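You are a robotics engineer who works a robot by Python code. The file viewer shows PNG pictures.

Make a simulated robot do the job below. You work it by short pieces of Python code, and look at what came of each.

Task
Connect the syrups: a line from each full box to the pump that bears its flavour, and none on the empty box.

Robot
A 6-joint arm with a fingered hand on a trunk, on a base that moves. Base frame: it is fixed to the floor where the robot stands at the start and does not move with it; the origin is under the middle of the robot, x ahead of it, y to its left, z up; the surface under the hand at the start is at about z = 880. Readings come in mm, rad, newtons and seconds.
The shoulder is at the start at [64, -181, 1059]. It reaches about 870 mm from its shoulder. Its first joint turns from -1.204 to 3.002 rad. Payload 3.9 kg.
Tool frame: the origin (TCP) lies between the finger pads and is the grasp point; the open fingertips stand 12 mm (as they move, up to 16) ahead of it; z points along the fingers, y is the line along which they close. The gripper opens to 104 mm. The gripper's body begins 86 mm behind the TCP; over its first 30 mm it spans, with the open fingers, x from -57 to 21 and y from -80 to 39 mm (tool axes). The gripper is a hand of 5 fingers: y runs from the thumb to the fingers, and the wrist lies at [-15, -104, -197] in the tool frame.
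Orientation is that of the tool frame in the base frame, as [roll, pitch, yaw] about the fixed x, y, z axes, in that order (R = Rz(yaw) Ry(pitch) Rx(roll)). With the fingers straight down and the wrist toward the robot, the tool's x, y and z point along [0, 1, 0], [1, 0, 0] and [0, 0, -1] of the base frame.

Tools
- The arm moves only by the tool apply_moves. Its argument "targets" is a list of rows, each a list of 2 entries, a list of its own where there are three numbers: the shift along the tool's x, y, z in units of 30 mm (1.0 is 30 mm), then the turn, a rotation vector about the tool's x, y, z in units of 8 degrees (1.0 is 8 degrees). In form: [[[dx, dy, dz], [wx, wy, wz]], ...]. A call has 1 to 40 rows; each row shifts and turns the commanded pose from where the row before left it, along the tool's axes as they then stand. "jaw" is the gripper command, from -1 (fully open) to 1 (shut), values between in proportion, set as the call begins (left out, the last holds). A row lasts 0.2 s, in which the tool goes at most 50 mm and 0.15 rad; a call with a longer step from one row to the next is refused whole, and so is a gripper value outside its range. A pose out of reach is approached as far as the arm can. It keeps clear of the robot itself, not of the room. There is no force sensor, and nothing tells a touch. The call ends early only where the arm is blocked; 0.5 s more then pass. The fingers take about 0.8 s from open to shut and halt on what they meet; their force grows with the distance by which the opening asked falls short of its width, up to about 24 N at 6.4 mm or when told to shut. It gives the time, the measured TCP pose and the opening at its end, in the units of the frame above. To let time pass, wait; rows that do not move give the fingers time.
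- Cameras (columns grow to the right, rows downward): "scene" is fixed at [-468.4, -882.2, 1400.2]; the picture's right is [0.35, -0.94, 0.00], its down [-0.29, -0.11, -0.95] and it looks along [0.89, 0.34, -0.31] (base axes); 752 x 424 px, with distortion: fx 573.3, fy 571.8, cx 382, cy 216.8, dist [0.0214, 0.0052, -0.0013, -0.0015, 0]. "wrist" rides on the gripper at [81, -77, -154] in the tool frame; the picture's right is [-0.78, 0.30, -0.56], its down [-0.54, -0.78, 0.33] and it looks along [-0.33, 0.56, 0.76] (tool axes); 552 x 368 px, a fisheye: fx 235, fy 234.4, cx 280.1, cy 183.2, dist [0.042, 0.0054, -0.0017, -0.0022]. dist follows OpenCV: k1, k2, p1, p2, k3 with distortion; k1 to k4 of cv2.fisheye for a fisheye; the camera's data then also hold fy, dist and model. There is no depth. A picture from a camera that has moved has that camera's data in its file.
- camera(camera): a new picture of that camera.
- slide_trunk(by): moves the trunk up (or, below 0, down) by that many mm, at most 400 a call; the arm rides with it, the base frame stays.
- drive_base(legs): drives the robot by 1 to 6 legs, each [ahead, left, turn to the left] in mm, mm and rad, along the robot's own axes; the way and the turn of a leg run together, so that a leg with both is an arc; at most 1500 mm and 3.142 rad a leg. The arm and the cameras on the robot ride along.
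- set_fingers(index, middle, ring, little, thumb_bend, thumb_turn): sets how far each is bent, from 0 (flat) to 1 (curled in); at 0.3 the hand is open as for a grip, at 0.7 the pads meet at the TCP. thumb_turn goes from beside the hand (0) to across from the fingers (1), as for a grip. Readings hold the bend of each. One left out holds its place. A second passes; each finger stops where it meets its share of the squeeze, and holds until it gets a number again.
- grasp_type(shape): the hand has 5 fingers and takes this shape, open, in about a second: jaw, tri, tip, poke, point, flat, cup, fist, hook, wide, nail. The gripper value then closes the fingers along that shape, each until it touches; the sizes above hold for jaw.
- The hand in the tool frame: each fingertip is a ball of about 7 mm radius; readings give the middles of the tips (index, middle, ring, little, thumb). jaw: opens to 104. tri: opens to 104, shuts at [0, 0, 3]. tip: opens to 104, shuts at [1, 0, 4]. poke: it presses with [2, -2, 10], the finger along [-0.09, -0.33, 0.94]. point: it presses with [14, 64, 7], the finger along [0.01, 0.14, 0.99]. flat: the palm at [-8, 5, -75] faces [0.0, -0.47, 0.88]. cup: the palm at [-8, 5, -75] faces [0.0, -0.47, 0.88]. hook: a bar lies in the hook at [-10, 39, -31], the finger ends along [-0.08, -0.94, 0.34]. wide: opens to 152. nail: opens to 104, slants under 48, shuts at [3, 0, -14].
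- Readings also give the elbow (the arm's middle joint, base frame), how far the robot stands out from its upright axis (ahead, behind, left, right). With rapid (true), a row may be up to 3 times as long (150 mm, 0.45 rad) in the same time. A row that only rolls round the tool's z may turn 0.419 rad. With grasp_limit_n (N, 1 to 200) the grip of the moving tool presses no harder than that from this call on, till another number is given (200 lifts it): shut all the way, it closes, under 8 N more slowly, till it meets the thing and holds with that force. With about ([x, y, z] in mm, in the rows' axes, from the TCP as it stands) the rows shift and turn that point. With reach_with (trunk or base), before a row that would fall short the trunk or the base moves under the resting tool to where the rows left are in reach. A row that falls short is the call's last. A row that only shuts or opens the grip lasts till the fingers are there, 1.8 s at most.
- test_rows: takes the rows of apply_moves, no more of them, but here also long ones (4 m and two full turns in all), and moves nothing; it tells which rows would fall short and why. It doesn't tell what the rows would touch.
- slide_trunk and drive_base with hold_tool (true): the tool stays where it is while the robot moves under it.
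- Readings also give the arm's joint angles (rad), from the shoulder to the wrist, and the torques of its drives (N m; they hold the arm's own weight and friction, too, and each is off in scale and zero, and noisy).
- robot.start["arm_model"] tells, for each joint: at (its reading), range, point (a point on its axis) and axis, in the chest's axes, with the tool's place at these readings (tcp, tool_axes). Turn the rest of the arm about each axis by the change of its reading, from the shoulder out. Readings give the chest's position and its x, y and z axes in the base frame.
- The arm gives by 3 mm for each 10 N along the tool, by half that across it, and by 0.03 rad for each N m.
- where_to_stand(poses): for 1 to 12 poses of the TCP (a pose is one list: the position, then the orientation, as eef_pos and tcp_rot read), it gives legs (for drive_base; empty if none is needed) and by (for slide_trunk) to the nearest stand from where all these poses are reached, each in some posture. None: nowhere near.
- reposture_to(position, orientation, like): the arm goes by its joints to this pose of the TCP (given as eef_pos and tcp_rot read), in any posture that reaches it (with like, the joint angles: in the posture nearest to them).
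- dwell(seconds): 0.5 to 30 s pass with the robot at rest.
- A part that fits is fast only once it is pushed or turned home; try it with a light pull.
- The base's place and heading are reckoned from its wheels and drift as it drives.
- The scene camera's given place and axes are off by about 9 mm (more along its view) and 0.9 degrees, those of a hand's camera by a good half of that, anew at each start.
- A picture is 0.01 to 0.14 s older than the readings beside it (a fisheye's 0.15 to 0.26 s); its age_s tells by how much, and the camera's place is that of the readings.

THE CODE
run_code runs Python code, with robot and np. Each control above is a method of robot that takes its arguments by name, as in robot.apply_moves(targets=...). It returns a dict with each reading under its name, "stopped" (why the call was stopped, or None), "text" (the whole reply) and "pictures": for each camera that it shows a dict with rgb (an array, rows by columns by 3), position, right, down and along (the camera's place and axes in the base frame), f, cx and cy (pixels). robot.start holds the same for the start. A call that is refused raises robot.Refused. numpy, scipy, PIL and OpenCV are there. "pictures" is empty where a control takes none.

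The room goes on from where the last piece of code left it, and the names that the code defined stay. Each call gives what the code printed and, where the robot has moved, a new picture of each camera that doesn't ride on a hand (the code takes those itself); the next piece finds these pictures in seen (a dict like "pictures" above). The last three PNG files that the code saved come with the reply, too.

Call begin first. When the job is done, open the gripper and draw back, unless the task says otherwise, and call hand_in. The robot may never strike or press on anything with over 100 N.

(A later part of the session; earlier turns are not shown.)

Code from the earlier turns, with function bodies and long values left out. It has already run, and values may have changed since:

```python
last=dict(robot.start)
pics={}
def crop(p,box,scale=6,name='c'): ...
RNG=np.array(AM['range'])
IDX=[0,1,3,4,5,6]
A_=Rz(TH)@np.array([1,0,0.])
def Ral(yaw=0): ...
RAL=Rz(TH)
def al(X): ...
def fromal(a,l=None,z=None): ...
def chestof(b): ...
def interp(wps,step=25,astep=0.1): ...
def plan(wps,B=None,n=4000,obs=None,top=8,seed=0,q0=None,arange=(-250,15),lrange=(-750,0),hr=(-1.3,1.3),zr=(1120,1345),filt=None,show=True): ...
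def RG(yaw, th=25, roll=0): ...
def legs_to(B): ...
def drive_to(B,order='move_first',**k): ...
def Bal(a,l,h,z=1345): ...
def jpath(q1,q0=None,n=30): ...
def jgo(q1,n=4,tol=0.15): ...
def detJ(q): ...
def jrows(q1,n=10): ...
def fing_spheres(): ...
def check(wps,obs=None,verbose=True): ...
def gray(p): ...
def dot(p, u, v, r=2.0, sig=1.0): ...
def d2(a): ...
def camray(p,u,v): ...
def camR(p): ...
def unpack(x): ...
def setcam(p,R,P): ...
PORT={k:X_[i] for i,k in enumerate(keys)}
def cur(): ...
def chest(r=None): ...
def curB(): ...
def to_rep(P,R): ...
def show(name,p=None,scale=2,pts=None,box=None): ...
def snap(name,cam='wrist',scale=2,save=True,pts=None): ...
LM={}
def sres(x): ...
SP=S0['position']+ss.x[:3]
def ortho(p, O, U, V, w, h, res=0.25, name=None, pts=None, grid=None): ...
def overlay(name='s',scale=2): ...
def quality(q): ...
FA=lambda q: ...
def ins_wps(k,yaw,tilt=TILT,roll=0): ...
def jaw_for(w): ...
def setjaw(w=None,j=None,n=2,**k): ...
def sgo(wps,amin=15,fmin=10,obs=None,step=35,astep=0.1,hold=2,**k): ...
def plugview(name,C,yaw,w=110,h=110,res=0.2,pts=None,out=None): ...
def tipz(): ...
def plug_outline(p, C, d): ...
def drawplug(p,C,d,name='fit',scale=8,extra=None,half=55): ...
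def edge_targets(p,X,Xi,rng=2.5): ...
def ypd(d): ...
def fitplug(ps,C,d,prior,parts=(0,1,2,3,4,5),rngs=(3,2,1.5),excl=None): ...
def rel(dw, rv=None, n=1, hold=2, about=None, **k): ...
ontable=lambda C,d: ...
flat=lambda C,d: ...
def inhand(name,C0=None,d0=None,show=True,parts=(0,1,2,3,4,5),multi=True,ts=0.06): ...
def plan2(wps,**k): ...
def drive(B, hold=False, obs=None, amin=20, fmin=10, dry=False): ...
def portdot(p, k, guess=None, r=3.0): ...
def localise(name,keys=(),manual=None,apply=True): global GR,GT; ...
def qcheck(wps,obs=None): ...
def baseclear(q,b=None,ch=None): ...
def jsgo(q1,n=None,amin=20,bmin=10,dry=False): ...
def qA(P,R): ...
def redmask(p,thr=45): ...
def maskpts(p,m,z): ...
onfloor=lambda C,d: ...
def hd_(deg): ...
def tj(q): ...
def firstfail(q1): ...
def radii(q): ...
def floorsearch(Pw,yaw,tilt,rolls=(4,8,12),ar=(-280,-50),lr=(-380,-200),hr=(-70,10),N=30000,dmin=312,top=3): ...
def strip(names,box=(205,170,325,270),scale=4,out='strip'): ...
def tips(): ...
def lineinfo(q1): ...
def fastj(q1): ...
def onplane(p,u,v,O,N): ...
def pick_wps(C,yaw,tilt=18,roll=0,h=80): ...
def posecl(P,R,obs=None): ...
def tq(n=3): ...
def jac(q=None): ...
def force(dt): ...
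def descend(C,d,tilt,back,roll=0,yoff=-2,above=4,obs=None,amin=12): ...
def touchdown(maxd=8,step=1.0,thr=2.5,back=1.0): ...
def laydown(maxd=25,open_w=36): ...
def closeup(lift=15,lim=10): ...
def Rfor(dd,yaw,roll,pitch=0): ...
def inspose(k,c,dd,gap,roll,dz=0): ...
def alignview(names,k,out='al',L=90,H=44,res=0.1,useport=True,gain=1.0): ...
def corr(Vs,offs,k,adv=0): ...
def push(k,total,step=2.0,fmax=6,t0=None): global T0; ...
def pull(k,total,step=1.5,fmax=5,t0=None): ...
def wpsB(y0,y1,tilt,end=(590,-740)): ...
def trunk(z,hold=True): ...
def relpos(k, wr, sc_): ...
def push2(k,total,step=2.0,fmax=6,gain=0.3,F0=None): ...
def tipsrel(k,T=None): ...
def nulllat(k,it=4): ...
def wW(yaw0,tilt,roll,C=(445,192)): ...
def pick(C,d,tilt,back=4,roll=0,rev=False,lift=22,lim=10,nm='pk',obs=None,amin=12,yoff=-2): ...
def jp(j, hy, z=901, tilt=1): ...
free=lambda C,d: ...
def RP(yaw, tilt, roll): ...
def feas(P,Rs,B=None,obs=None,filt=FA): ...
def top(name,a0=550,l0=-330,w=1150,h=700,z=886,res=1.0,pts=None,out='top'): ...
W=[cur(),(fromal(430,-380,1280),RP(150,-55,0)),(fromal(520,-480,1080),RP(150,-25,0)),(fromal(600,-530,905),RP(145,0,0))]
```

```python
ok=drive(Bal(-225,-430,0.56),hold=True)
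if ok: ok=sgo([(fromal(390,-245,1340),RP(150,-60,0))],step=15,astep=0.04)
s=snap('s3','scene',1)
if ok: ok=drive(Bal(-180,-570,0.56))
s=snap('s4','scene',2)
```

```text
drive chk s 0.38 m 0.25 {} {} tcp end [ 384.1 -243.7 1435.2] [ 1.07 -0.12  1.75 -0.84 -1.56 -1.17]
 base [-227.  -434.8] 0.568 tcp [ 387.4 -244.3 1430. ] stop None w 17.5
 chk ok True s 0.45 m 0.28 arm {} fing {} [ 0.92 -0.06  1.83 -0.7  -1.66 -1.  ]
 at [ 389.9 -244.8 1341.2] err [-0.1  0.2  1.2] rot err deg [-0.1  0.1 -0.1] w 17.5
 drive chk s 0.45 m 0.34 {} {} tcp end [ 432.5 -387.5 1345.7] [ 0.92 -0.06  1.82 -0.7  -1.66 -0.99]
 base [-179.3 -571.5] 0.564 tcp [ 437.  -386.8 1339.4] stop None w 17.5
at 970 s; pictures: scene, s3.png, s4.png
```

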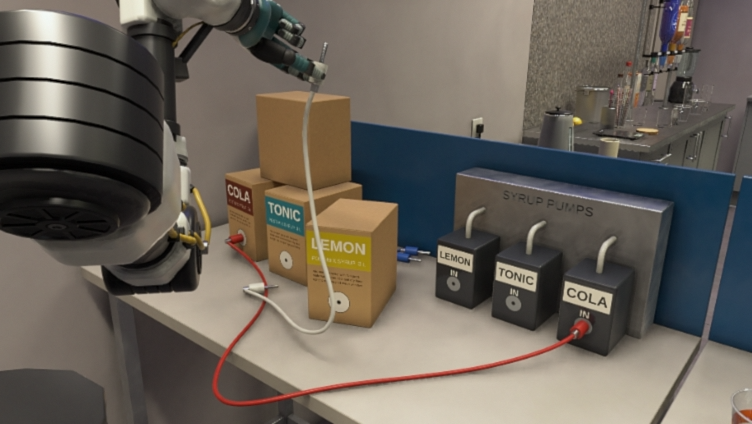

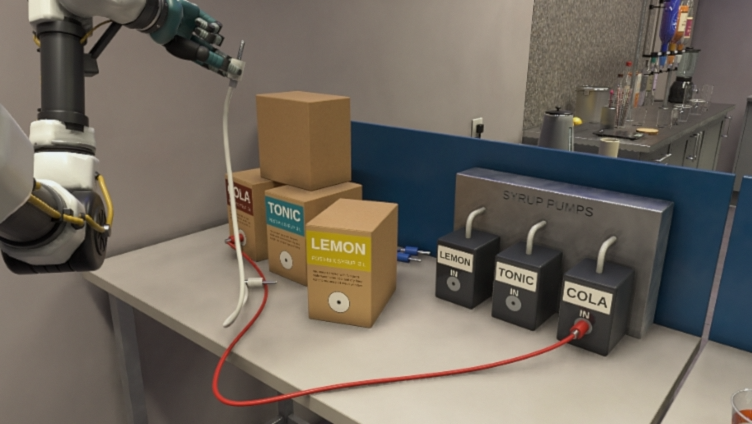

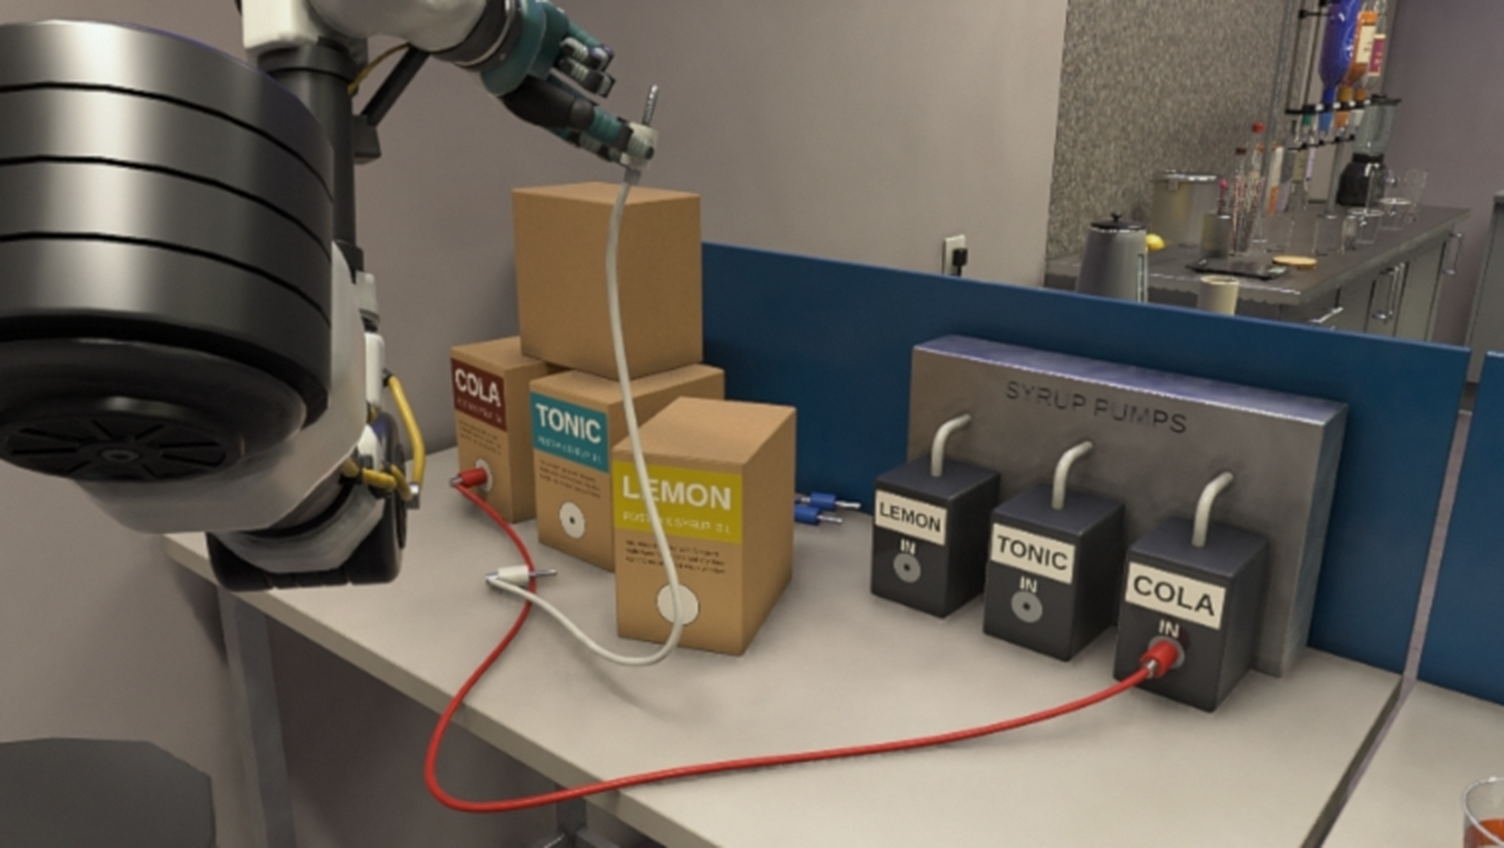

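```python
ok=sgo([(fromal(470,-440,1230),RP(150,-45,0)),(fromal(520,-490,1100),RP(150,-25,0))],step=15,astep=0.04)
s=snap('s5','scene',2);w=snap('w5','wrist',2)
```

```text
chk ok True s 0.25 m 0.25 arm {} fing {} [ 0.32  0.78  1.84  0.48 -1.42 -0.16]
 at [ 520.8 -487.3 1102.7] err [0.8 2.7 2.7] rot err deg [-0.1  0.  -0.1] w 17.4
at 976 s; pictures: scene, s5.png, w5.png
```

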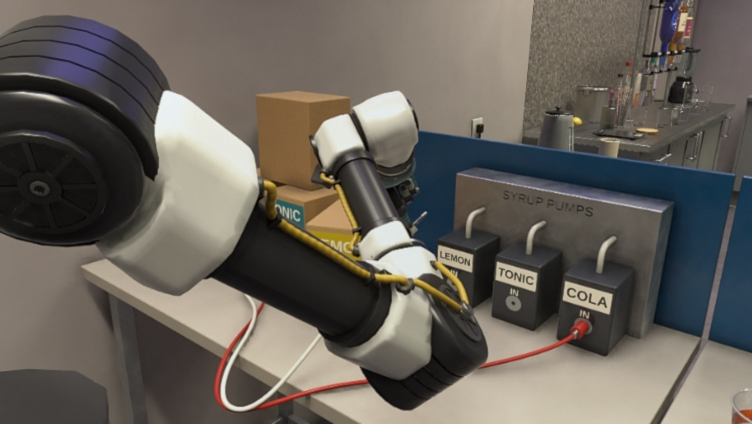

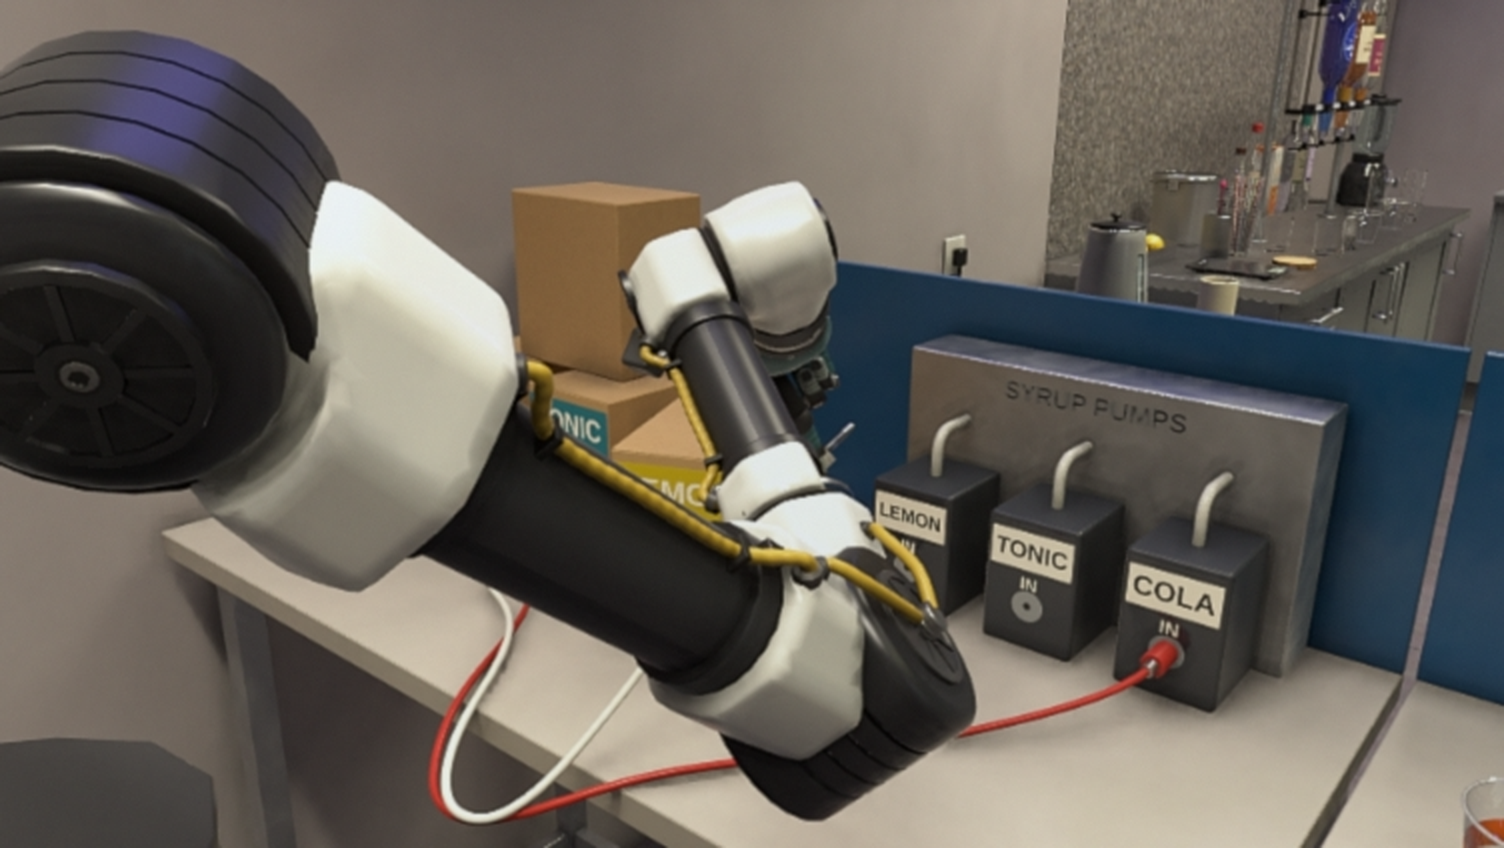

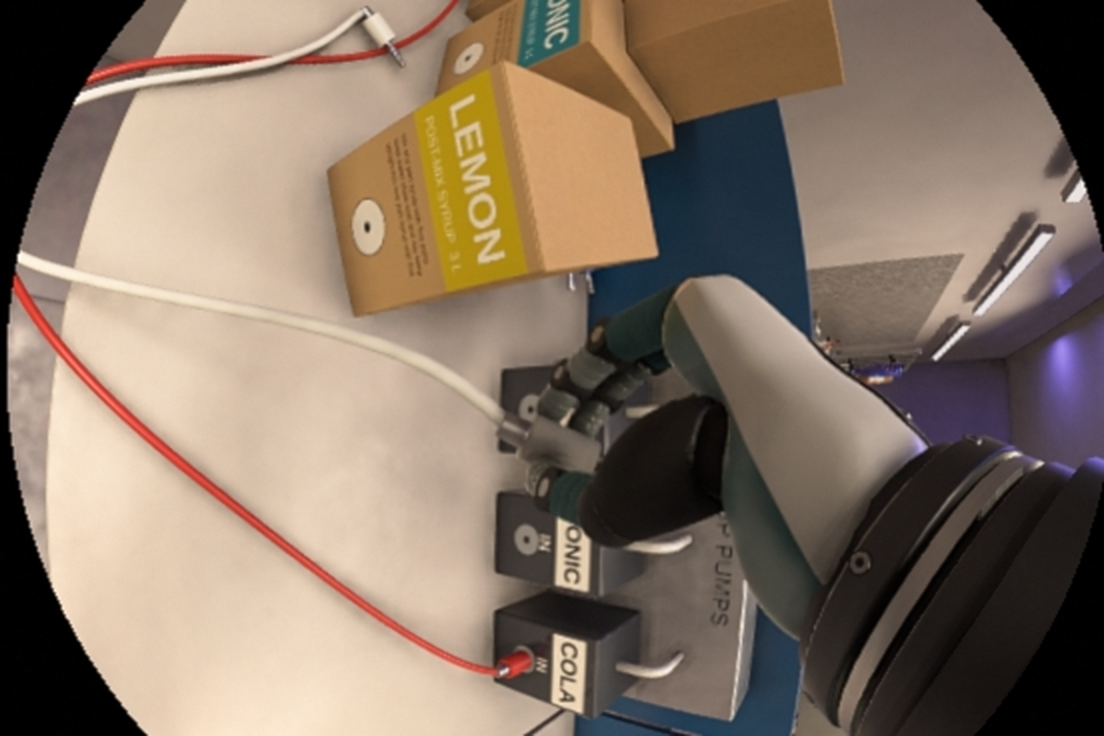

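```python
for C,yaw in [((600,-535),-35),((615,-545),-35),((580,-520),-35),((600,-535),-45)]:
  for tilt,roll in [(3,15),(10,15),(10,30)]:
    wp=pick_wps(C,yaw,tilt,0,h=60)+[(PORT['pt']-A_*70,RG(0,tilt,roll)),(PORT['pt']-A_*15,RG(0,tilt,roll))]
    print(C,yaw,tilt,roll,end=' ');r=plan2(wp,arange=(-290,15),lrange=(-600,-10),n=3000,top=1)
```

```text
(600, -535) -35 3 15 none
(600, -535) -35 10 15 none
(600, -535) -35 10 30 none
(615, -545) -35 3 15 none
(615, -545) -35 10 15 none
(615, -545) -35 10 30 none
(580, -520) -35 3 15 none
(580, -520) -35 10 15 none
(580, -520) -35 10 30 none
(600, -535) -45 3 15 none
(600, -535) -45 10 15 none
(600, -535) -45 10 30 none
at 976 s; pictures: none, as the robot has not moved
```

```python
print(RNG, FA(np.array([last['joint angles']])))
for C,yaw in [((600,-535),-35),((600,-535),-15),((600,-535),0)]:
  for tilt in (3,12):
    print(C,yaw,tilt,end=' ');r=plan2(pick_wps(C,yaw,tilt,0,h=60),arange=(-290,15),lrange=(-600,-10),n=3000,top=1)
for tilt,roll in [(3,0),(3,15),(3,30),(10,0),(10,15),(10,30),(18,15)]:
    print('ins',tilt,roll,end=' ');r=plan2([(PORT['pt']-A_*70,RG(0,tilt,roll)),(PORT['pt']-A_*15,RG(0,tilt,roll))],arange=(-290,15),lrange=(-600,-10),n=3000,top=1)
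```

```text
[[-1.2  3. ]
 [-0.4  2.6]
 [ 0.   0. ]
 [ 0.   2.5]
 [-2.9  2.9]
 [-2.   2. ]
 [-3.   3. ]] [ True]
(600, -535) -35 3 a,l [ -46.5 -231.9] h 0.57 z 1345 | sc 0.48 s 0.09 m 0.14 cl 25 [-0.25  1.26  1.29  1.09 -1.84  2.82] [-0.16  1.15  1.22  0.94 -1.87  2.76]
(600, -535) -35 12 a,l [ -75.6 -282.6] h 0.63 z 1345 | sc 0.20 s 0.11 m 0.07 cl 7 [-0.13  1.14  1.29  0.85 -1.92  2.93] [-0.07  1.06  1.22  0.74 -1.91  2.88]
(600, -535) -15 3 a,l [ -25.1 -179.1] h 0.43 z 1345 | sc 0.39 s 0.08 m 0.26 cl 17 [-0.35  1.27  1.47  0.9  -1.7   2.56] [-0.24  1.14  1.4   0.75 -1.74  2.48]
(600, -535) -15 12 a,l [  15.  -190.5] h -0.04 z 1345 | sc 0.16 s 0.33 m 0.19 cl -4 [ 0.48  0.34  1.24 -0.38 -1.81  1.94] [ 0.47  0.33  1.19 -0.38 -1.76  1.97]
(600, -535) 0 3 a,l [  15.  -258.6] h 0.00 z 1345 | sc 0.36 s 0.36 m 0.15 cl 8 [ 0.48  0.26  1.29 -0.43 -1.86  1.68] [ 0.47  0.25  1.25 -0.43 -1.81  1.71]
(600, -535) 0 12 a,l [  15.  -133.9] h -0.28 z 1345 | sc 0.27 s 0.29 m 0.52 cl -2 [ 0.62  0.18  1.08 -0.49 -1.49  1.59] [ 0.61  0.18  1.03 -0.5  -1.43  1.62]
ins 3 0 a,l [  -5.3 -209.5] h 0.44 z 1345 | sc 0.80 s 0.15 m 0.40 cl 37 [-0.17  1.08  1.32  0.57 -1.6   2.2 ] [ 0.32  0.89  0.84  0.21 -1.52  1.88]
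ins 3 15 a,l [   6.2 -259.5] h 0.36 z 1345 | sc 1.00 s 0.17 m 0.38 cl 48 [-0.05  1.04  1.41  0.7  -1.61  2.16] [ 0.37  0.85  0.98  0.39 -1.59  1.86]
ins 3 30 a,l [ -24.8 -492.3] h 0.57 z 1345 | sc 1.07 s 0.20 m 0.35 cl 52 [ 0.05  0.96  1.48  0.85 -1.63  2.42] [ 0.38  0.82  1.1   0.63 -1.64  2.15]
ins 10 0 a,l [  15.  -240.7] h 0.37 z 1345 | sc 1.11 s 0.20 m 0.33 cl 55 [-0.12  0.95  1.49  0.35 -1.68  2.28] [ 0.21  0.81  1.14  0.14 -1.6   2.04]
ins 10 15 a,l [   1.2 -256.5] h 0.27 z 1345 | sc 1.28 s 0.21 m 0.39 cl 65 [ 0.13  0.85  1.38  0.43 -1.62  2.09] [ 0.46  0.72  0.98  0.23 -1.52  1.88]
ins 10 30 a,l [ -40.4 -505.1] h 0.55 z 1345 | sc 1.32 s 0.22 m 0.39 cl 68 [ 0.12  0.86  1.47  0.67 -1.62  2.47] [ 0.41  0.76  1.1   0.51 -1.58  2.23]
ins 18 15 a,l [  15. -240.] h 0.18 z 1345 | sc 1.60 s 0.27 m 0.47 cl 85 [ 0.11  0.77  1.46  0.29 -1.54  2.14] [ 0.4   0.66  1.12  0.16 -1.45  1.97]
at 976 s; pictures: none, as the robot has not moved
```

```python
import time
t0=time.time()
def best(wp,n=1500,**k):
    k.setdefault('arange',(-290,15));k.setdefault('lrange',(-600,-10))
    r=plan(wp,n=n,top=1,show=False,filt=FA,**k)
    if not r:return None
    b,q0,q1,sc=r[0]
    rs=np.random.RandomState(1);B=b+rs.normal(0,1,(300,4))*[50,60,0.15,30];Aal=np.c_[B[:,:2],np.zeros(300)]@RAL
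    Aal[:,0]=Aal[:,0].clip(*k['arange']);Aal[:,1]=Aal[:,1].clip(*k['lrange']);B[:,:2]=(Aal@RAL.T)[:,:2];B[:,3]=B[:,3].clip(1120,1345)
    r2=plan(wp,B=B,n=300,q0=q0,top=1,show=False,filt=FA,obs=k.get('obs'))
    return r2[0] if r2 and r2[0][3]>sc else r[0]
def pb(r): return 'none' if r is None else 'sc %.2f base %s h %.2f z %.0f q %s'%(r[3],al([r[0][0],r[0][1],0])[:2].round(),r[0][2],r[0][3],np.array2string(r[2][IDX],precision=2))
for C in [(600,-570),(630,-600),(560,-540),(520,-500)]:
  for yaw in (-50,-30,-10):
    print(C,yaw,pb(best(pick_wps(C,yaw,6,0,h=50))))
print(time.time()-t0)
top('w5',a0=550,l0=-500,w=700,h=500,res=0.7);
```

```text
(600, -570) -50 sc -0.21 base [ -60. -155.] h -0.00 z 1133 q [ 1.58  0.5   0.1  -0.52 -1.9   2.21]
(600, -570) -30 sc 0.55 base [ -25. -168.] h 0.39 z 1312 q [-0.09  1.15  1.27  0.75 -1.85  2.56]
(600, -570) -10 sc 0.80 base [   9. -143.] h 0.24 z 1345 q [-0.07  0.98  1.4   0.42 -1.71  2.21]
(630, -600) -50 sc 0.24 base [ 14. -85.] h 0.36 z 1228 q [ 0.19  1.27  0.85  0.75 -1.92  2.42]
(630, -600) -30 sc 0.53 base [  15. -241.] h -0.29 z 1233 q [ 1.14  0.07  0.51 -0.59 -1.82  2.01]
(630, -600) -10 sc 1.06 base [   9. -143.] h 0.24 z 1345 q [ 0.12  0.93  1.15  0.31 -1.62  2.04]
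(560, -540) -50 sc 0.33 base [ -45. -152.] h 0.46 z 1340 q [-0.14  1.16  1.17  0.98 -1.88  2.88]
(560, -540) -30 sc 0.31 base [ -37. -122.] h 0.33 z 1345 q [-0.05  1.03  1.27  0.61 -1.83  2.51]
(560, -540) -10 sc 0.24 base [ 15. -44.] h -0.31 z 1324 q [ 0.7   0.31  0.91 -0.4  -1.54  1.6 ]
(520, -500) -50 sc -0.12 base [-53. -69.] h 0.35 z 1345 q [-0.08  1.1   1.19  0.84 -1.91  2.8 ]
(520, -500) -30 sc -0.37 base [ 15. -44.] h -0.31 z 1324 q [ 0.66  0.25  1.01 -0.45 -1.82  1.9 ]
(520, -500) -10 sc 0.06 base [ 15. -86.] h -0.45 z 1328 q [ 0.61  0.03  1.12 -0.62 -1.64  1.58]
6.990889549255371
at 976 s; pictures: top.png
```

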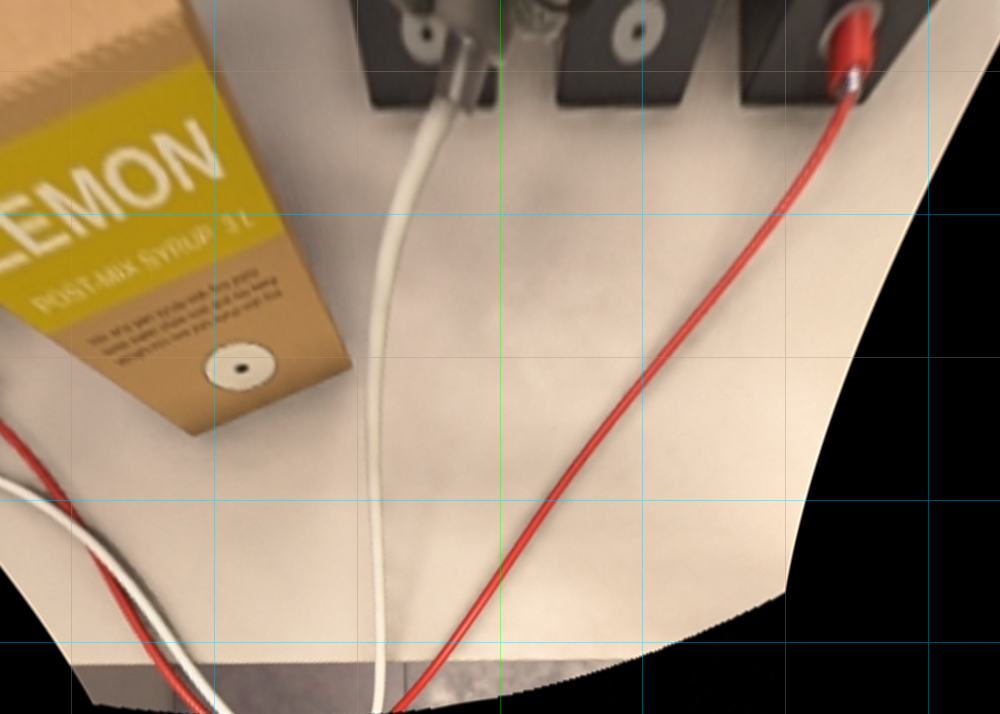

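```python
print({k:al(v).round() for k,v in LM.items()})
W=[cur(),(fromal(600,-560,980),RP(150,-8,0)),(fromal(620,-580,903),RP(150,0,0))]
r=plan2(W,arange=(-290,15),lrange=(-560,-10),n=3000)
```

```text
{'Ltfl': array([ 490., -265., 1070.]), 'Ltfr': array([ 541., -377., 1069.]), 'Ltbl': array([ 648., -196., 1073.]), 'Ltbr': array([ 699., -308., 1072.]), 'Lbfl': array([ 493., -265.,  885.]), 'Lbfr': array([ 542., -376.,  883.]), 'Ttfl': array([ 585.,  -36., 1073.]), 'Ttfr': array([ 584., -158., 1071.]), 'Ttbl': array([ 760.,  -36., 1073.]), 'Ttbr': array([ 756., -159., 1074.]), 'Tbfl': array([586., -34., 885.]), 'Tbfr': array([ 585., -157.,  888.]), 'Ctfl': array([ 614.,  146., 1072.]), 'Ctfr': array([ 600.,   31., 1072.]), 'Ctbl': array([ 790.,  124., 1072.]), 'Ctbr': array([ 771.,    2., 1072.]), 'Et1': array([ 425.,  -31., 1072.]), 'Et2': array([ 547.,  -32., 1072.]), 'Et3': array([ 546.,  141., 1072.]), 'Eb1': array([426., -29., 882.]), 'Eb2': array([546., -30., 885.]), 'Eb4': array([421., 138., 895.]), 'r1tip': array([429., -80., 893.]), 'r2tip': array([469., -85., 894.]), 'r1c': array([ 425., -123.,  893.]), 'r2c': array([ 464., -128.,  895.]), 'PLbl': array([ 724., -391.,  887.]), 'PLbr': array([ 726., -478.,  886.]), 'PCbr': array([ 725., -735.,  887.]), 'pl': array([ 723., -435.,  927.]), 'pt': array([ 724., -564.,  927.]), 'pc': array([ 725., -694.,  927.]), 'bl': array([ 515., -321.,  927.]), 'bt': array([584., -95., 928.]), 'Et4': array([ 424.,  141., 1072.])}
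a,l [ -83.8 -486.3] h 0.33 z 1345 | sc 1.31 s 0.22 m 0.38 cl 110 [ 0.28  0.57  2.13  0.42 -1.6  -0.27] [ 0.41  0.72  1.12  1.08 -1.14 -0.76]
a,l [-105.  -524.5] h 0.35 z 1345 | sc 1.23 s 0.20 m 0.38 cl 110 [ 0.4   0.42  2.    0.29 -1.63 -0.39] [ 0.55  0.64  0.97  0.99 -1.14 -0.8 ]
a,l [ -79.6 -415.2] h 0.20 z 1310 | sc 1.18 s 0.20 m 0.36 cl 110 [ 0.35  0.66  2.16  0.6  -1.63 -0.31] [ 0.56  0.7   1.06  1.08 -1.28 -0.88]
at 976 s; pictures: none, as the robot has not moved
```

```python
drive(Bal(-84,-486,0.33),hold=True)
w=snap('w6','wrist',2,pts=np.array([PORT[k] for k in ('pt','bl','bt','pl')]+[LM[k] for k in ('Ltfl','Ltfr','Ltbr','Lbfl','Lbfr','PCbr')]))
```

```text
hold IK fails at 12 [-0.07  1.2   0.    2.1   0.65 -1.2   0.25]
at 976 s; pictures: w6.png
```

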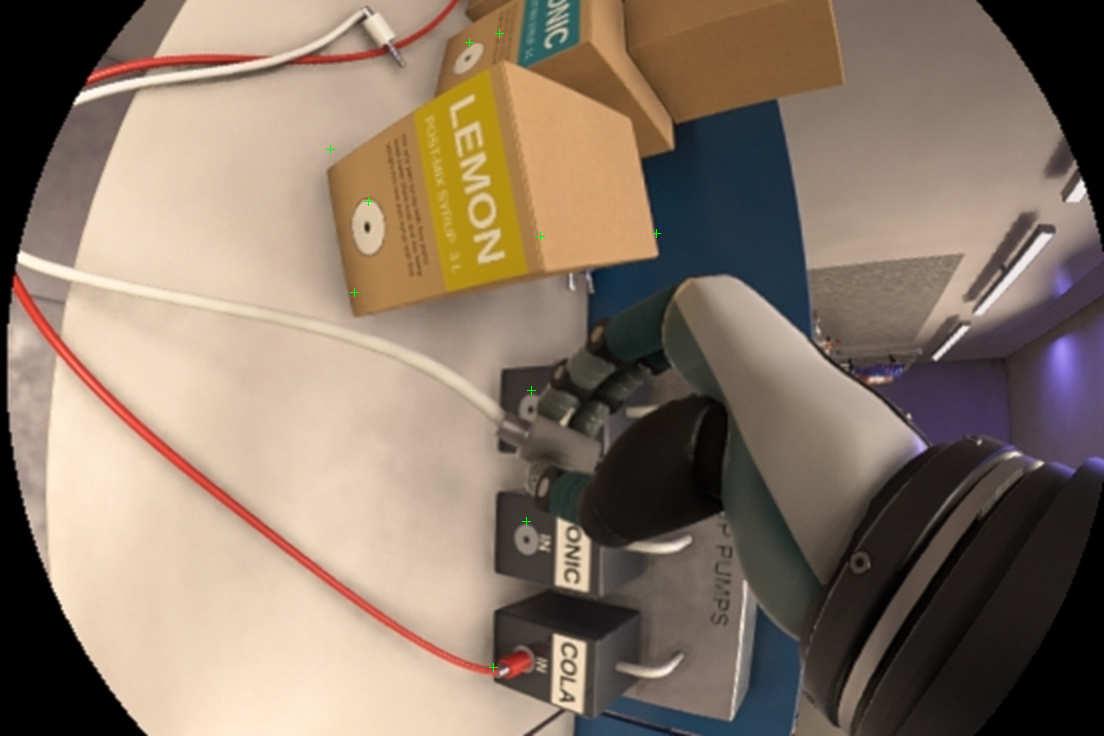

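```python
localise('w6',manual={'pt':(526,540),'bl':(367,227),'bt':(467,57),'Ltfl':(502,62),'Ltfr':(527,277),'Ltbr':(658,257),'Lbfr':(355,316),'Lbfl':(328,171)})
print(al([*curB()[:2],0]),curB()[2],al(cur()[0]))
W=[cur(),(fromal(600,-560,980),RP(150,-8,0)),(fromal(620,-580,903),RP(150,0,0))]
plan(W,B=curB(),n=1,q0=last['joint angles'])
b=al([*curB()[:2],0])
drive(Bal(b[0],b[1],0.40),hold=True,dry=True)
for B in [Bal(-130,-540,0.4),Bal(-120,-560,0.42),Bal(-110,-540,0.38)]:
    plan(W,B=B,n=1,q0=last['joint angles'])
```

```text
localise base shift [-2.  16.1  2. ] yaw 0.34 tcp shift [-2.5 20.2  2. ] res px [[-0.4, 0.7], [-0.9, 0.3], [0.3, 1.1], [-2.6, -0.4], [5.7, -2.1], [-0.7, 0.4], [-1.2, 0.7], [-0.3, 0.6]]
[-181.2 -555.3    0. ] 0.5696332267967713 [ 518.3 -467.1 1102.7]
none at step 11 of 12 [ 620. -580.  903.]
 drive chk s 0.25 m 0.50 {} {} tcp end [ 515.  -468.5 1105.3] [ 0.6   0.37  1.66  0.24 -1.51 -0.48]
NOT DRIVEN
a,l [-130. -540.] h 0.40 z 1345 | sc 0.88 s 0.14 m 0.41 cl 110 [ 0.47  0.39  1.89  0.25 -1.6  -0.4 ] [ 0.67  0.65  0.77  0.98 -1.11 -0.88]
a,l [-120. -560.] h 0.42 z 1345 | sc 1.13 s 0.19 m 0.39 cl 110 [ 0.47  0.34  1.9   0.19 -1.62 -0.4 ] [ 0.57  0.66  0.92  0.98 -1.11 -0.77]
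a,l [-110. -540.] h 0.38 z 1345 | sc 1.21 s 0.20 m 0.37 cl 110 [ 0.46  0.33  1.94  0.2  -1.64 -0.42] [ 0.55  0.65  0.97  0.98 -1.13 -0.78]
at 976 s; pictures: none, as the robot has not moved
```

```python
ok=drive(Bal(b[0],b[1],0.38),hold=True)
if ok: ok=drive(Bal(-110,-540,0.38),hold=True)
if ok: ok=sgo([(fromal(570,-530,1020),RP(150,-14,0)),(fromal(605,-565,960),RP(150,-4,0))],step=12,astep=0.04)
w=snap('w7','wrist',2,pts=np.array([PORT[k] for k in ('pt','bl','bt','pl')]+[LM[k] for k in ('Ltfl','Ltfr','Ltbr','Lbfl','Lbfr','PCbr')]))
```

```text
drive chk s 0.25 m 0.50 {} {} tcp end [ 515.  -468.5 1105.3] [ 0.62  0.34  1.64  0.21 -1.5  -0.51]
 base [-180.5 -557.8] 0.377 tcp [ 518.8 -471.8 1100.3] stop None w 17.4
 drive chk s 0.31 m 0.36 {} {} tcp end [ 515.8 -473.6 1105.7] [ 0.44  0.35  1.96  0.21 -1.64 -0.41]
 base [-105.6 -538.1] 0.373 tcp [ 521.1 -473.3 1100.7] stop None w 16.8
 chk ok True s 0.30 m 0.37 arm {} fing {} [ 0.41  0.7   1.34  0.91 -1.2  -0.53]
 at [ 604.1 -564.6  960.5] err [-0.9  0.4  0.5] rot err deg [ 0.2 -0.1 -0.1] w 16.8
at 985 s; pictures: scene, w7.png
```

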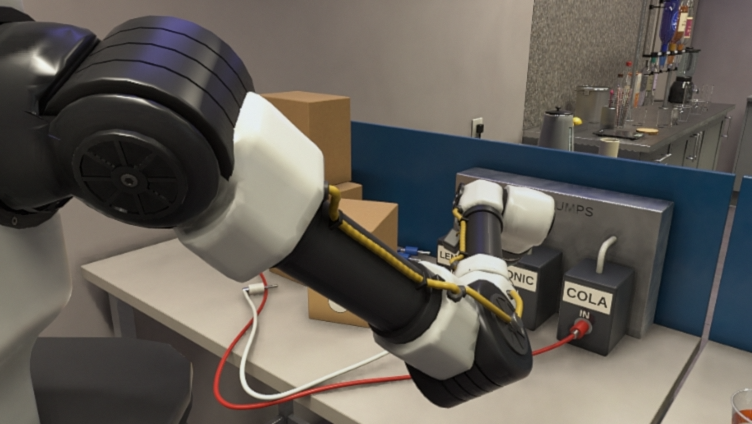

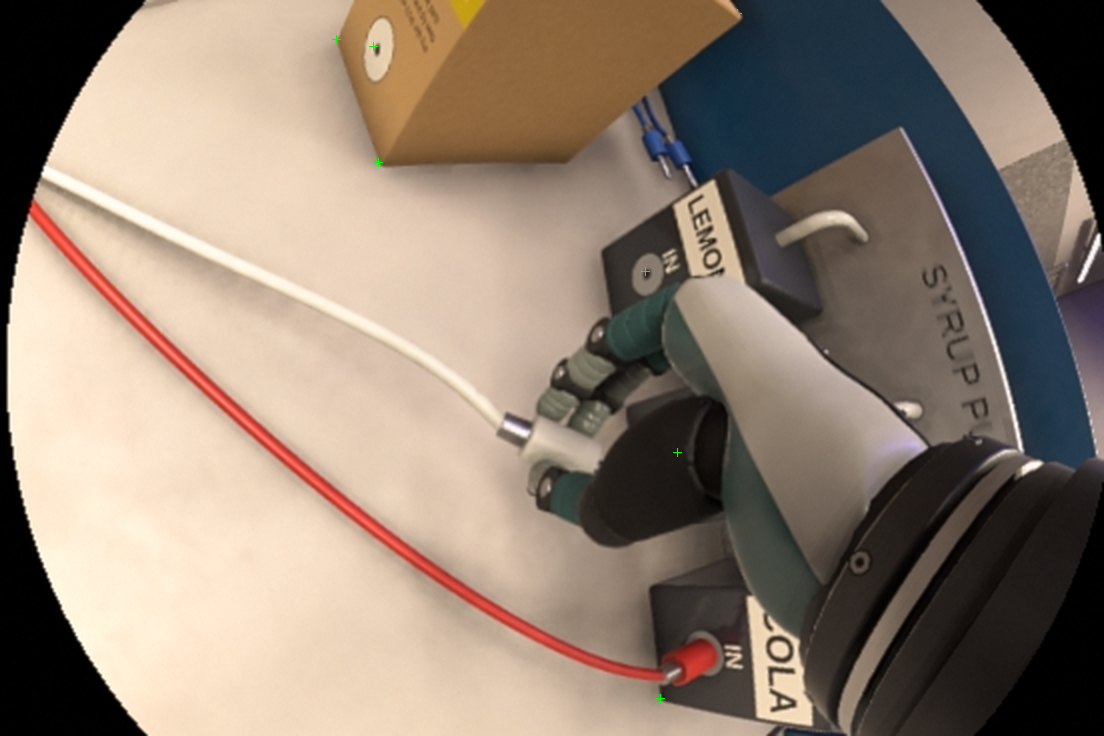

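```python
ok=sgo([(fromal(612,-568,925),RP(162,0,0)),(fromal(615,-570,903),RP(162,0,0))],step=10,astep=0.04,fmin=0)
w=snap('w8','wrist',2);tips()
```

```text
chk ok True s 0.16 m 0.73 arm {'table': 47, 'pumps': 48} fing {'table': 6} [ 0.65  0.63  0.84  1.03 -1.23 -1.05]
 at [ 616.4 -570.3  902.1] err [ 1.4 -0.3 -0.9] rot err deg [-0.1  0.   0. ] w 17.3
 w 17.3 [8.0, 15.6, 4.5] [-8.2, 16.0, 3.0] [0.1, -15.0, 1.6]
at 988 s; pictures: scene, w8.png
```

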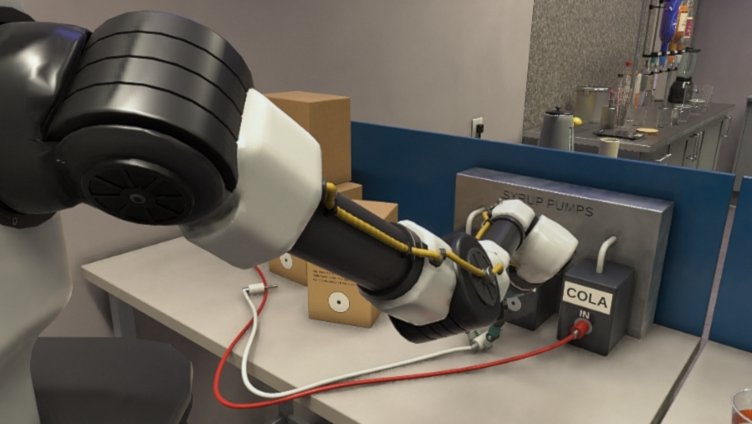

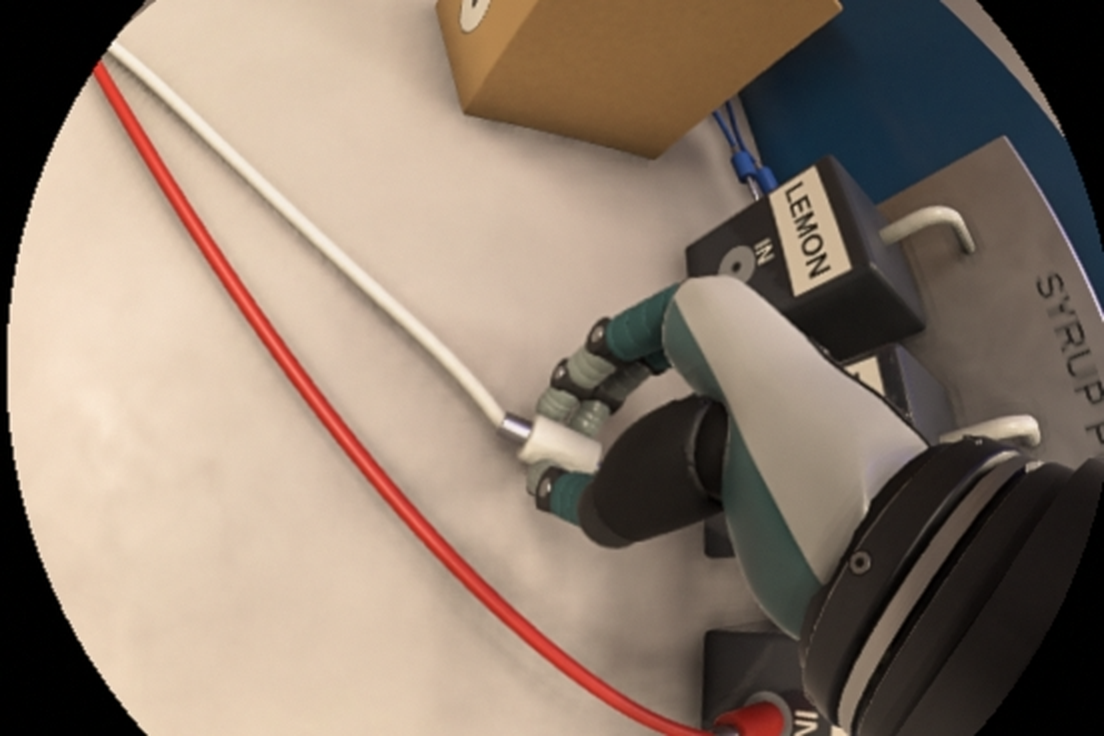

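```python
laydown(open_w=38)
w=snap('w9','wrist',2);tips()
```

```text
down 1.5 F [ 0.1 -0.1  1.6] z 897.8
  down 3.0 F [ 0.2 -0.1  3.4] z 896.4
 jaw w 24.9 [7.5, 18.6, 4.3] [-8.8, 19.3, 4.5] [0.4, -18.4, 1.8]
 jaw w 40.3 [8.1, 26.7, 4.0] [-8.7, 27.2, 4.5] [-0.2, -28.0, 1.9]
 w 40.3 [8.1, 26.7, 4.0] [-8.7, 27.2, 4.5] [-0.2, -28.0, 1.9]
at 995 s; pictures: scene, w9.png
```

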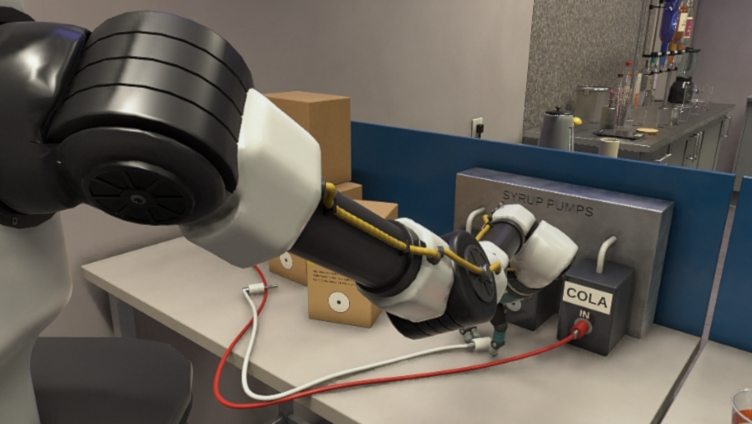

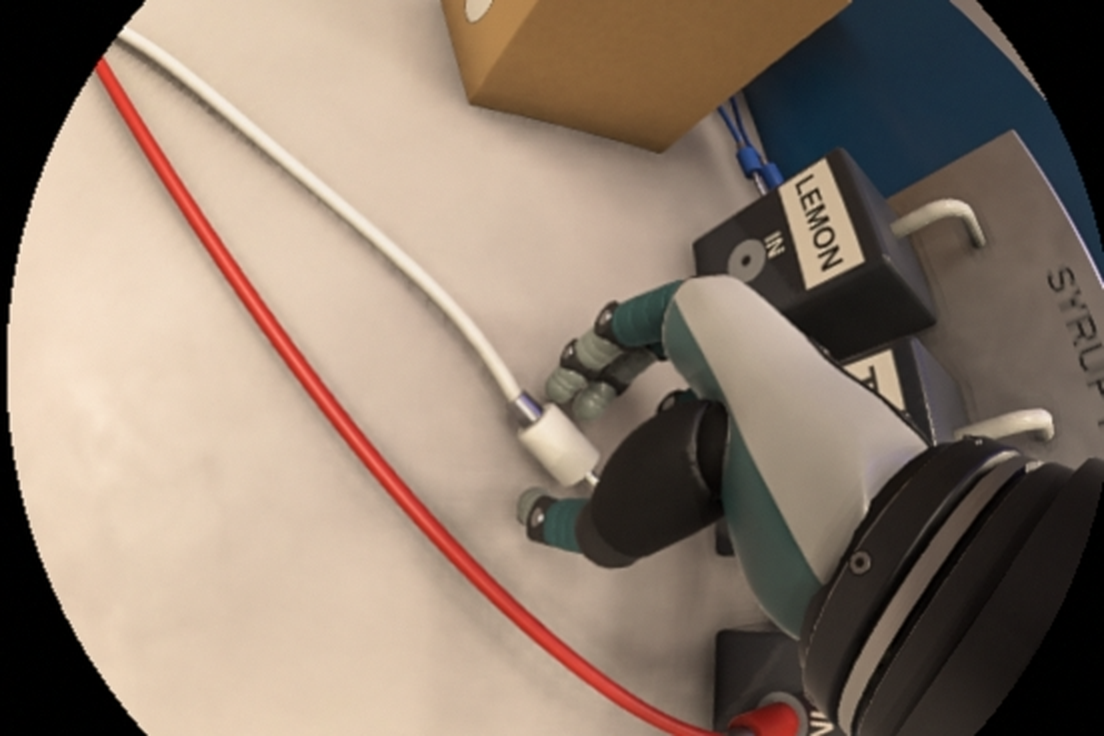

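```python
rel([0,0,45],n=4)
w=snap('w10','wrist',2)
localise('w10',keys=('pl','bl'))
C,d,e=fitplug(['w10'],fromal(614,-569,893),Ral(-45)[:,0],ontable,rngs=(6,3,2,1.5));print(al(C),ypd(d),e)
top('w10',a0=600,l0=-560,w=240,h=240,res=0.3,z=893,pts=np.array([C,C+d*45,C-d*27]));
```

```text
pl sc 0.28 off [-0.  -9.5 -8.6]
   bl sc 0.83 off [ 4.1 -9.2  4. ]
 localise base shift [-3.9  1.2  0. ] yaw 0.10 tcp shift [-3.8  2.4  0. ] res px [[-0.0, -0.0]]
[ 614.2 -567.8  892.1] (-33.8, 0.2) 0.31
at 997 s; pictures: scene, w10.png, top.png
```

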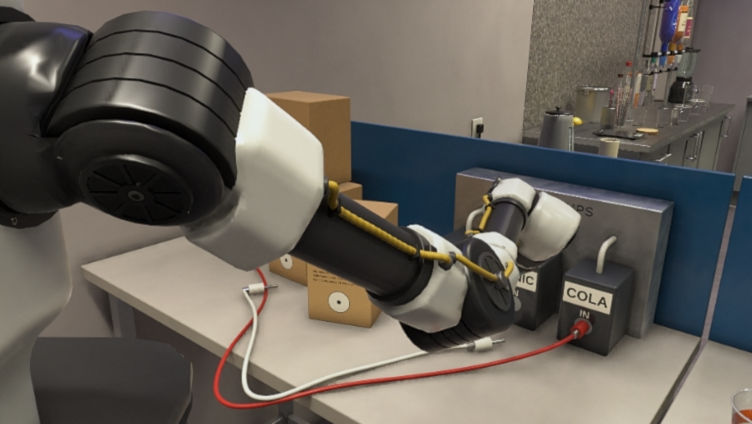

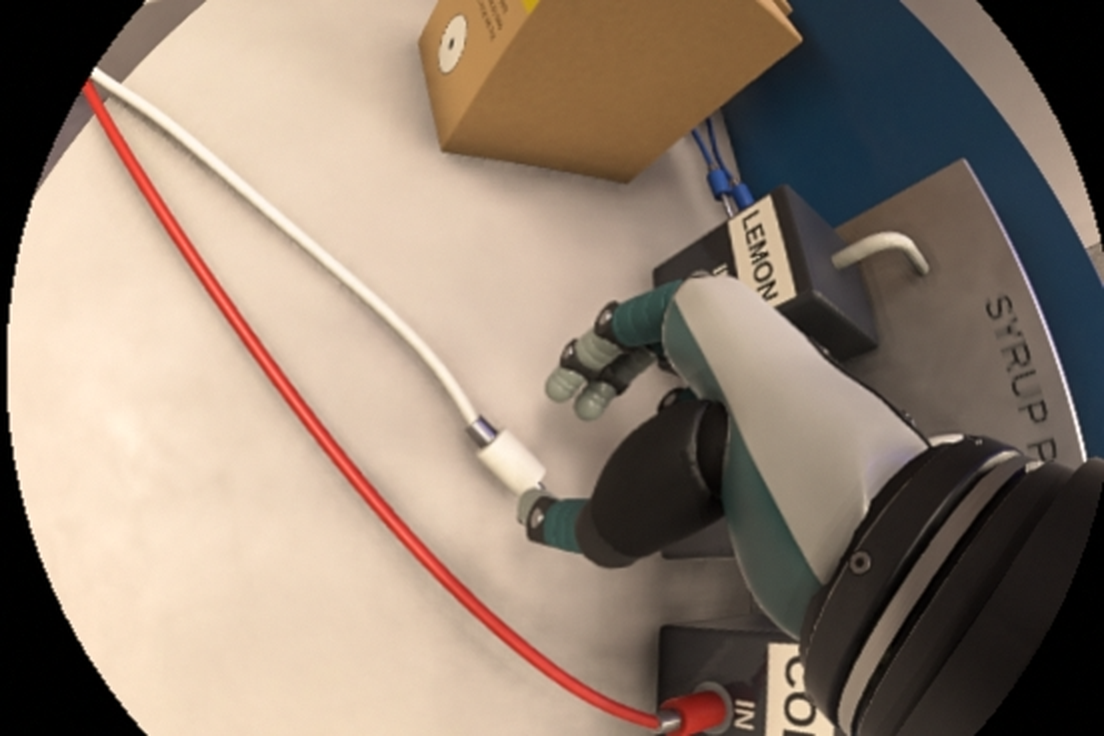

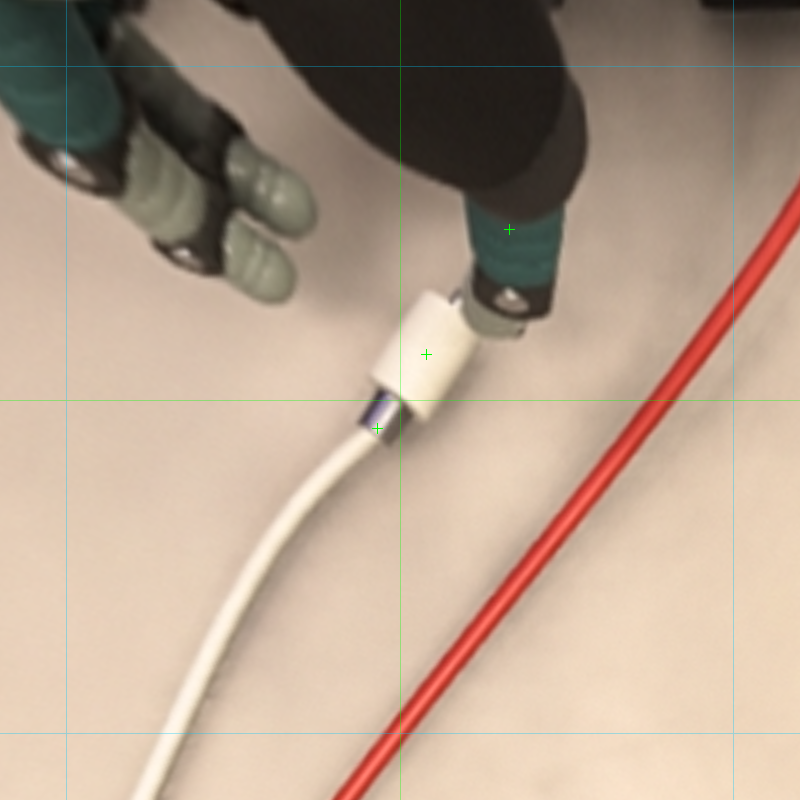

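```python
Cw1,dw1=C.copy(),d.copy()
for yaw in (-34,-26,-18):
  for tilt,roll in [(3,0),(6,0),(10,0),(6,-8),(6,8)]:
    wp=pick_wps((614,-568),yaw,tilt,roll,h=45)
    r1=best(wp,n=2500)
    r2=best(wp+[(PORT['pt']-A_*70,RG(0,tilt,12)),(PORT['pt']-A_*15,RG(0,tilt,12))],n=2500)
    print(yaw,tilt,roll,pb(r1),'||',pb(r2))
```

```text
-34 3 0 sc 0.28 base [  13. -267.] h -0.31 z 1238 q [ 1.16 -0.04  0.46 -0.58 -1.92  2.13] || sc 0.48 base [  -7. -174.] h 0.42 z 1345 q [ 0.39  0.97  0.67  0.44 -1.39  1.71]
-34 6 0 sc 0.50 base [  15. -303.] h -0.12 z 1337 q [ 0.89  0.08  0.58 -0.49 -1.84  2.29] || sc 0.58 base [  15. -122.] h 0.32 z 1345 q [ 0.37  0.96  0.72  0.44 -1.33  1.69]
-34 10 0 sc 0.46 base [ -36. -338.] h 0.15 z 1345 q [ 0.82  0.3   0.63 -0.35 -1.85  2.41] || sc 0.44 base [   7. -165.] h 0.33 z 1345 q [ 0.22  0.96  0.95  0.47 -1.38  1.89]
-34 6 -8 sc 0.51 base [ -53. -245.] h 0.69 z 1345 q [-0.3   1.2   1.05  0.97 -1.8   2.73] || sc 0.14 base [  -7. -174.] h 0.42 z 1345 q [ 0.24  1.01  0.82  0.53 -1.38  1.82]
-34 6 8 sc 0.83 base [  10. -128.] h 0.27 z 1345 q [ 0.08  1.01  1.16  0.62 -1.76  2.45] || sc 0.77 base [   7. -165.] h 0.33 z 1345 q [ 0.36  0.92  0.82  0.4  -1.41  1.76]
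-26 3 0 sc 0.57 base [  15. -303.] h -0.12 z 1337 q [ 0.86  0.08  0.65 -0.51 -1.83  2.12] || sc 0.64 base [  15. -151.] h 0.34 z 1345 q [ 0.37  0.94  0.76  0.43 -1.42  1.7 ]
-26 6 0 sc 0.54 base [ -23. -181.] h 0.34 z 1345 q [ 0.24  0.87  1.05  0.3  -1.83  2.29] || sc 0.61 base [  15. -122.] h 0.32 z 1345 q [ 0.37  0.96  0.72  0.44 -1.33  1.69]
-26 10 0 sc 0.63 base [ -86. -298.] h 0.65 z 1337 q [-0.17  1.15  1.18  0.81 -1.77  2.72] || sc 0.60 base [   7. -165.] h 0.33 z 1345 q [ 0.22  0.96  0.95  0.47 -1.38  1.89]
-26 6 -8 sc 0.27 base [  15. -403.] h -0.01 z 1337 q [ 0.86 -0.    0.57 -0.64 -1.92  2.31] || sc 0.27 base [  15. -403.] h -0.01 z 1337 q [ 0.98  0.11  0.46 -0.38 -1.47  1.89]
-26 6 8 sc 0.82 base [   9. -314.] h -0.24 z 1336 q [ 0.89 -0.02  0.66 -0.49 -1.74  2.14] || sc 0.81 base [  12. -163.] h 0.27 z 1345 q [ 0.48  0.84  0.77  0.28 -1.41  1.71]
-18 3 0 sc 0.65 base [ -70. -241.] h 0.52 z 1322 q [ 0.02  1.08  1.12  0.62 -1.81  2.34] || sc 0.67 base [  15. -151.] h 0.34 z 1345 q [ 0.37  0.94  0.76  0.43 -1.42  1.7 ]
-18 6 0 sc 0.75 base [   7. -165.] h 0.33 z 1345 q [-0.13  1.05  1.37  0.58 -1.76  2.41] || sc 0.74 base [   7. -165.] h 0.33 z 1345 q [ 0.36  0.92  0.82  0.4  -1.41  1.76]
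-18 10 0 sc 0.76 base [   7. -165.] h 0.33 z 1345 q [-0.22  1.09  1.44  0.6  -1.71  2.52] || sc 0.66 base [  15. -193.] h 0.33 z 1345 q [ 0.17  0.95  1.09  0.47 -1.45  1.97]
-18 6 -8 sc 0.32 base [  15. -485.] h 0.07 z 1345 q [ 0.85 -0.08  0.58 -0.69 -1.9   2.31] || sc 0.32 base [  15. -485.] h 0.07 z 1345 q [ 1.03  0.05  0.34 -0.41 -1.46  2.03]
-18 6 8 sc 0.98 base [  15. -351.] h -0.25 z 1345 q [ 0.82 -0.1   0.74 -0.56 -1.71  2.05] || sc 0.86 base [  12. -163.] h 0.27 z 1345 q [ 0.48  0.84  0.77  0.28 -1.41  1.71]
at 997 s; pictures: none, as the robot has not moved
```

```python
wp=pick_wps((614,-568),-28,5,8,h=60)+[(PORT['pt']-A_*90,RG(0,5,15)),(PORT['pt']-A_*15,RG(0,5,15))]
r=plan2(wp,arange=(-290,12),lrange=(-600,-10),n=8000)
```

```text
a,l [ -21.8 -216.8] h 0.38 z 1345 | sc 0.59 s 0.10 m 0.18 cl 53 [-0.02  1.09  1.33  0.77 -1.82  2.57] [ 0.55  0.87  0.64  0.32 -1.4   1.72]
a,l [ -67.7 -370.9] h 0.63 z 1345 | sc 0.48 s 0.08 m 0.15 cl 53 [-0.09  1.16  1.36  0.95 -1.86  2.84] [ 0.43  0.93  0.73  0.44 -1.5   1.96]
a,l [ -85.6 -418. ] h 0.68 z 1345 | sc 0.21 s 0.06 m 0.06 cl 53 [ 0.09  1.04  1.25  0.79 -1.95  2.78] [ 0.65  0.87  0.48  0.27 -1.43  1.92]
at 997 s; pictures: none, as the robot has not moved
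```

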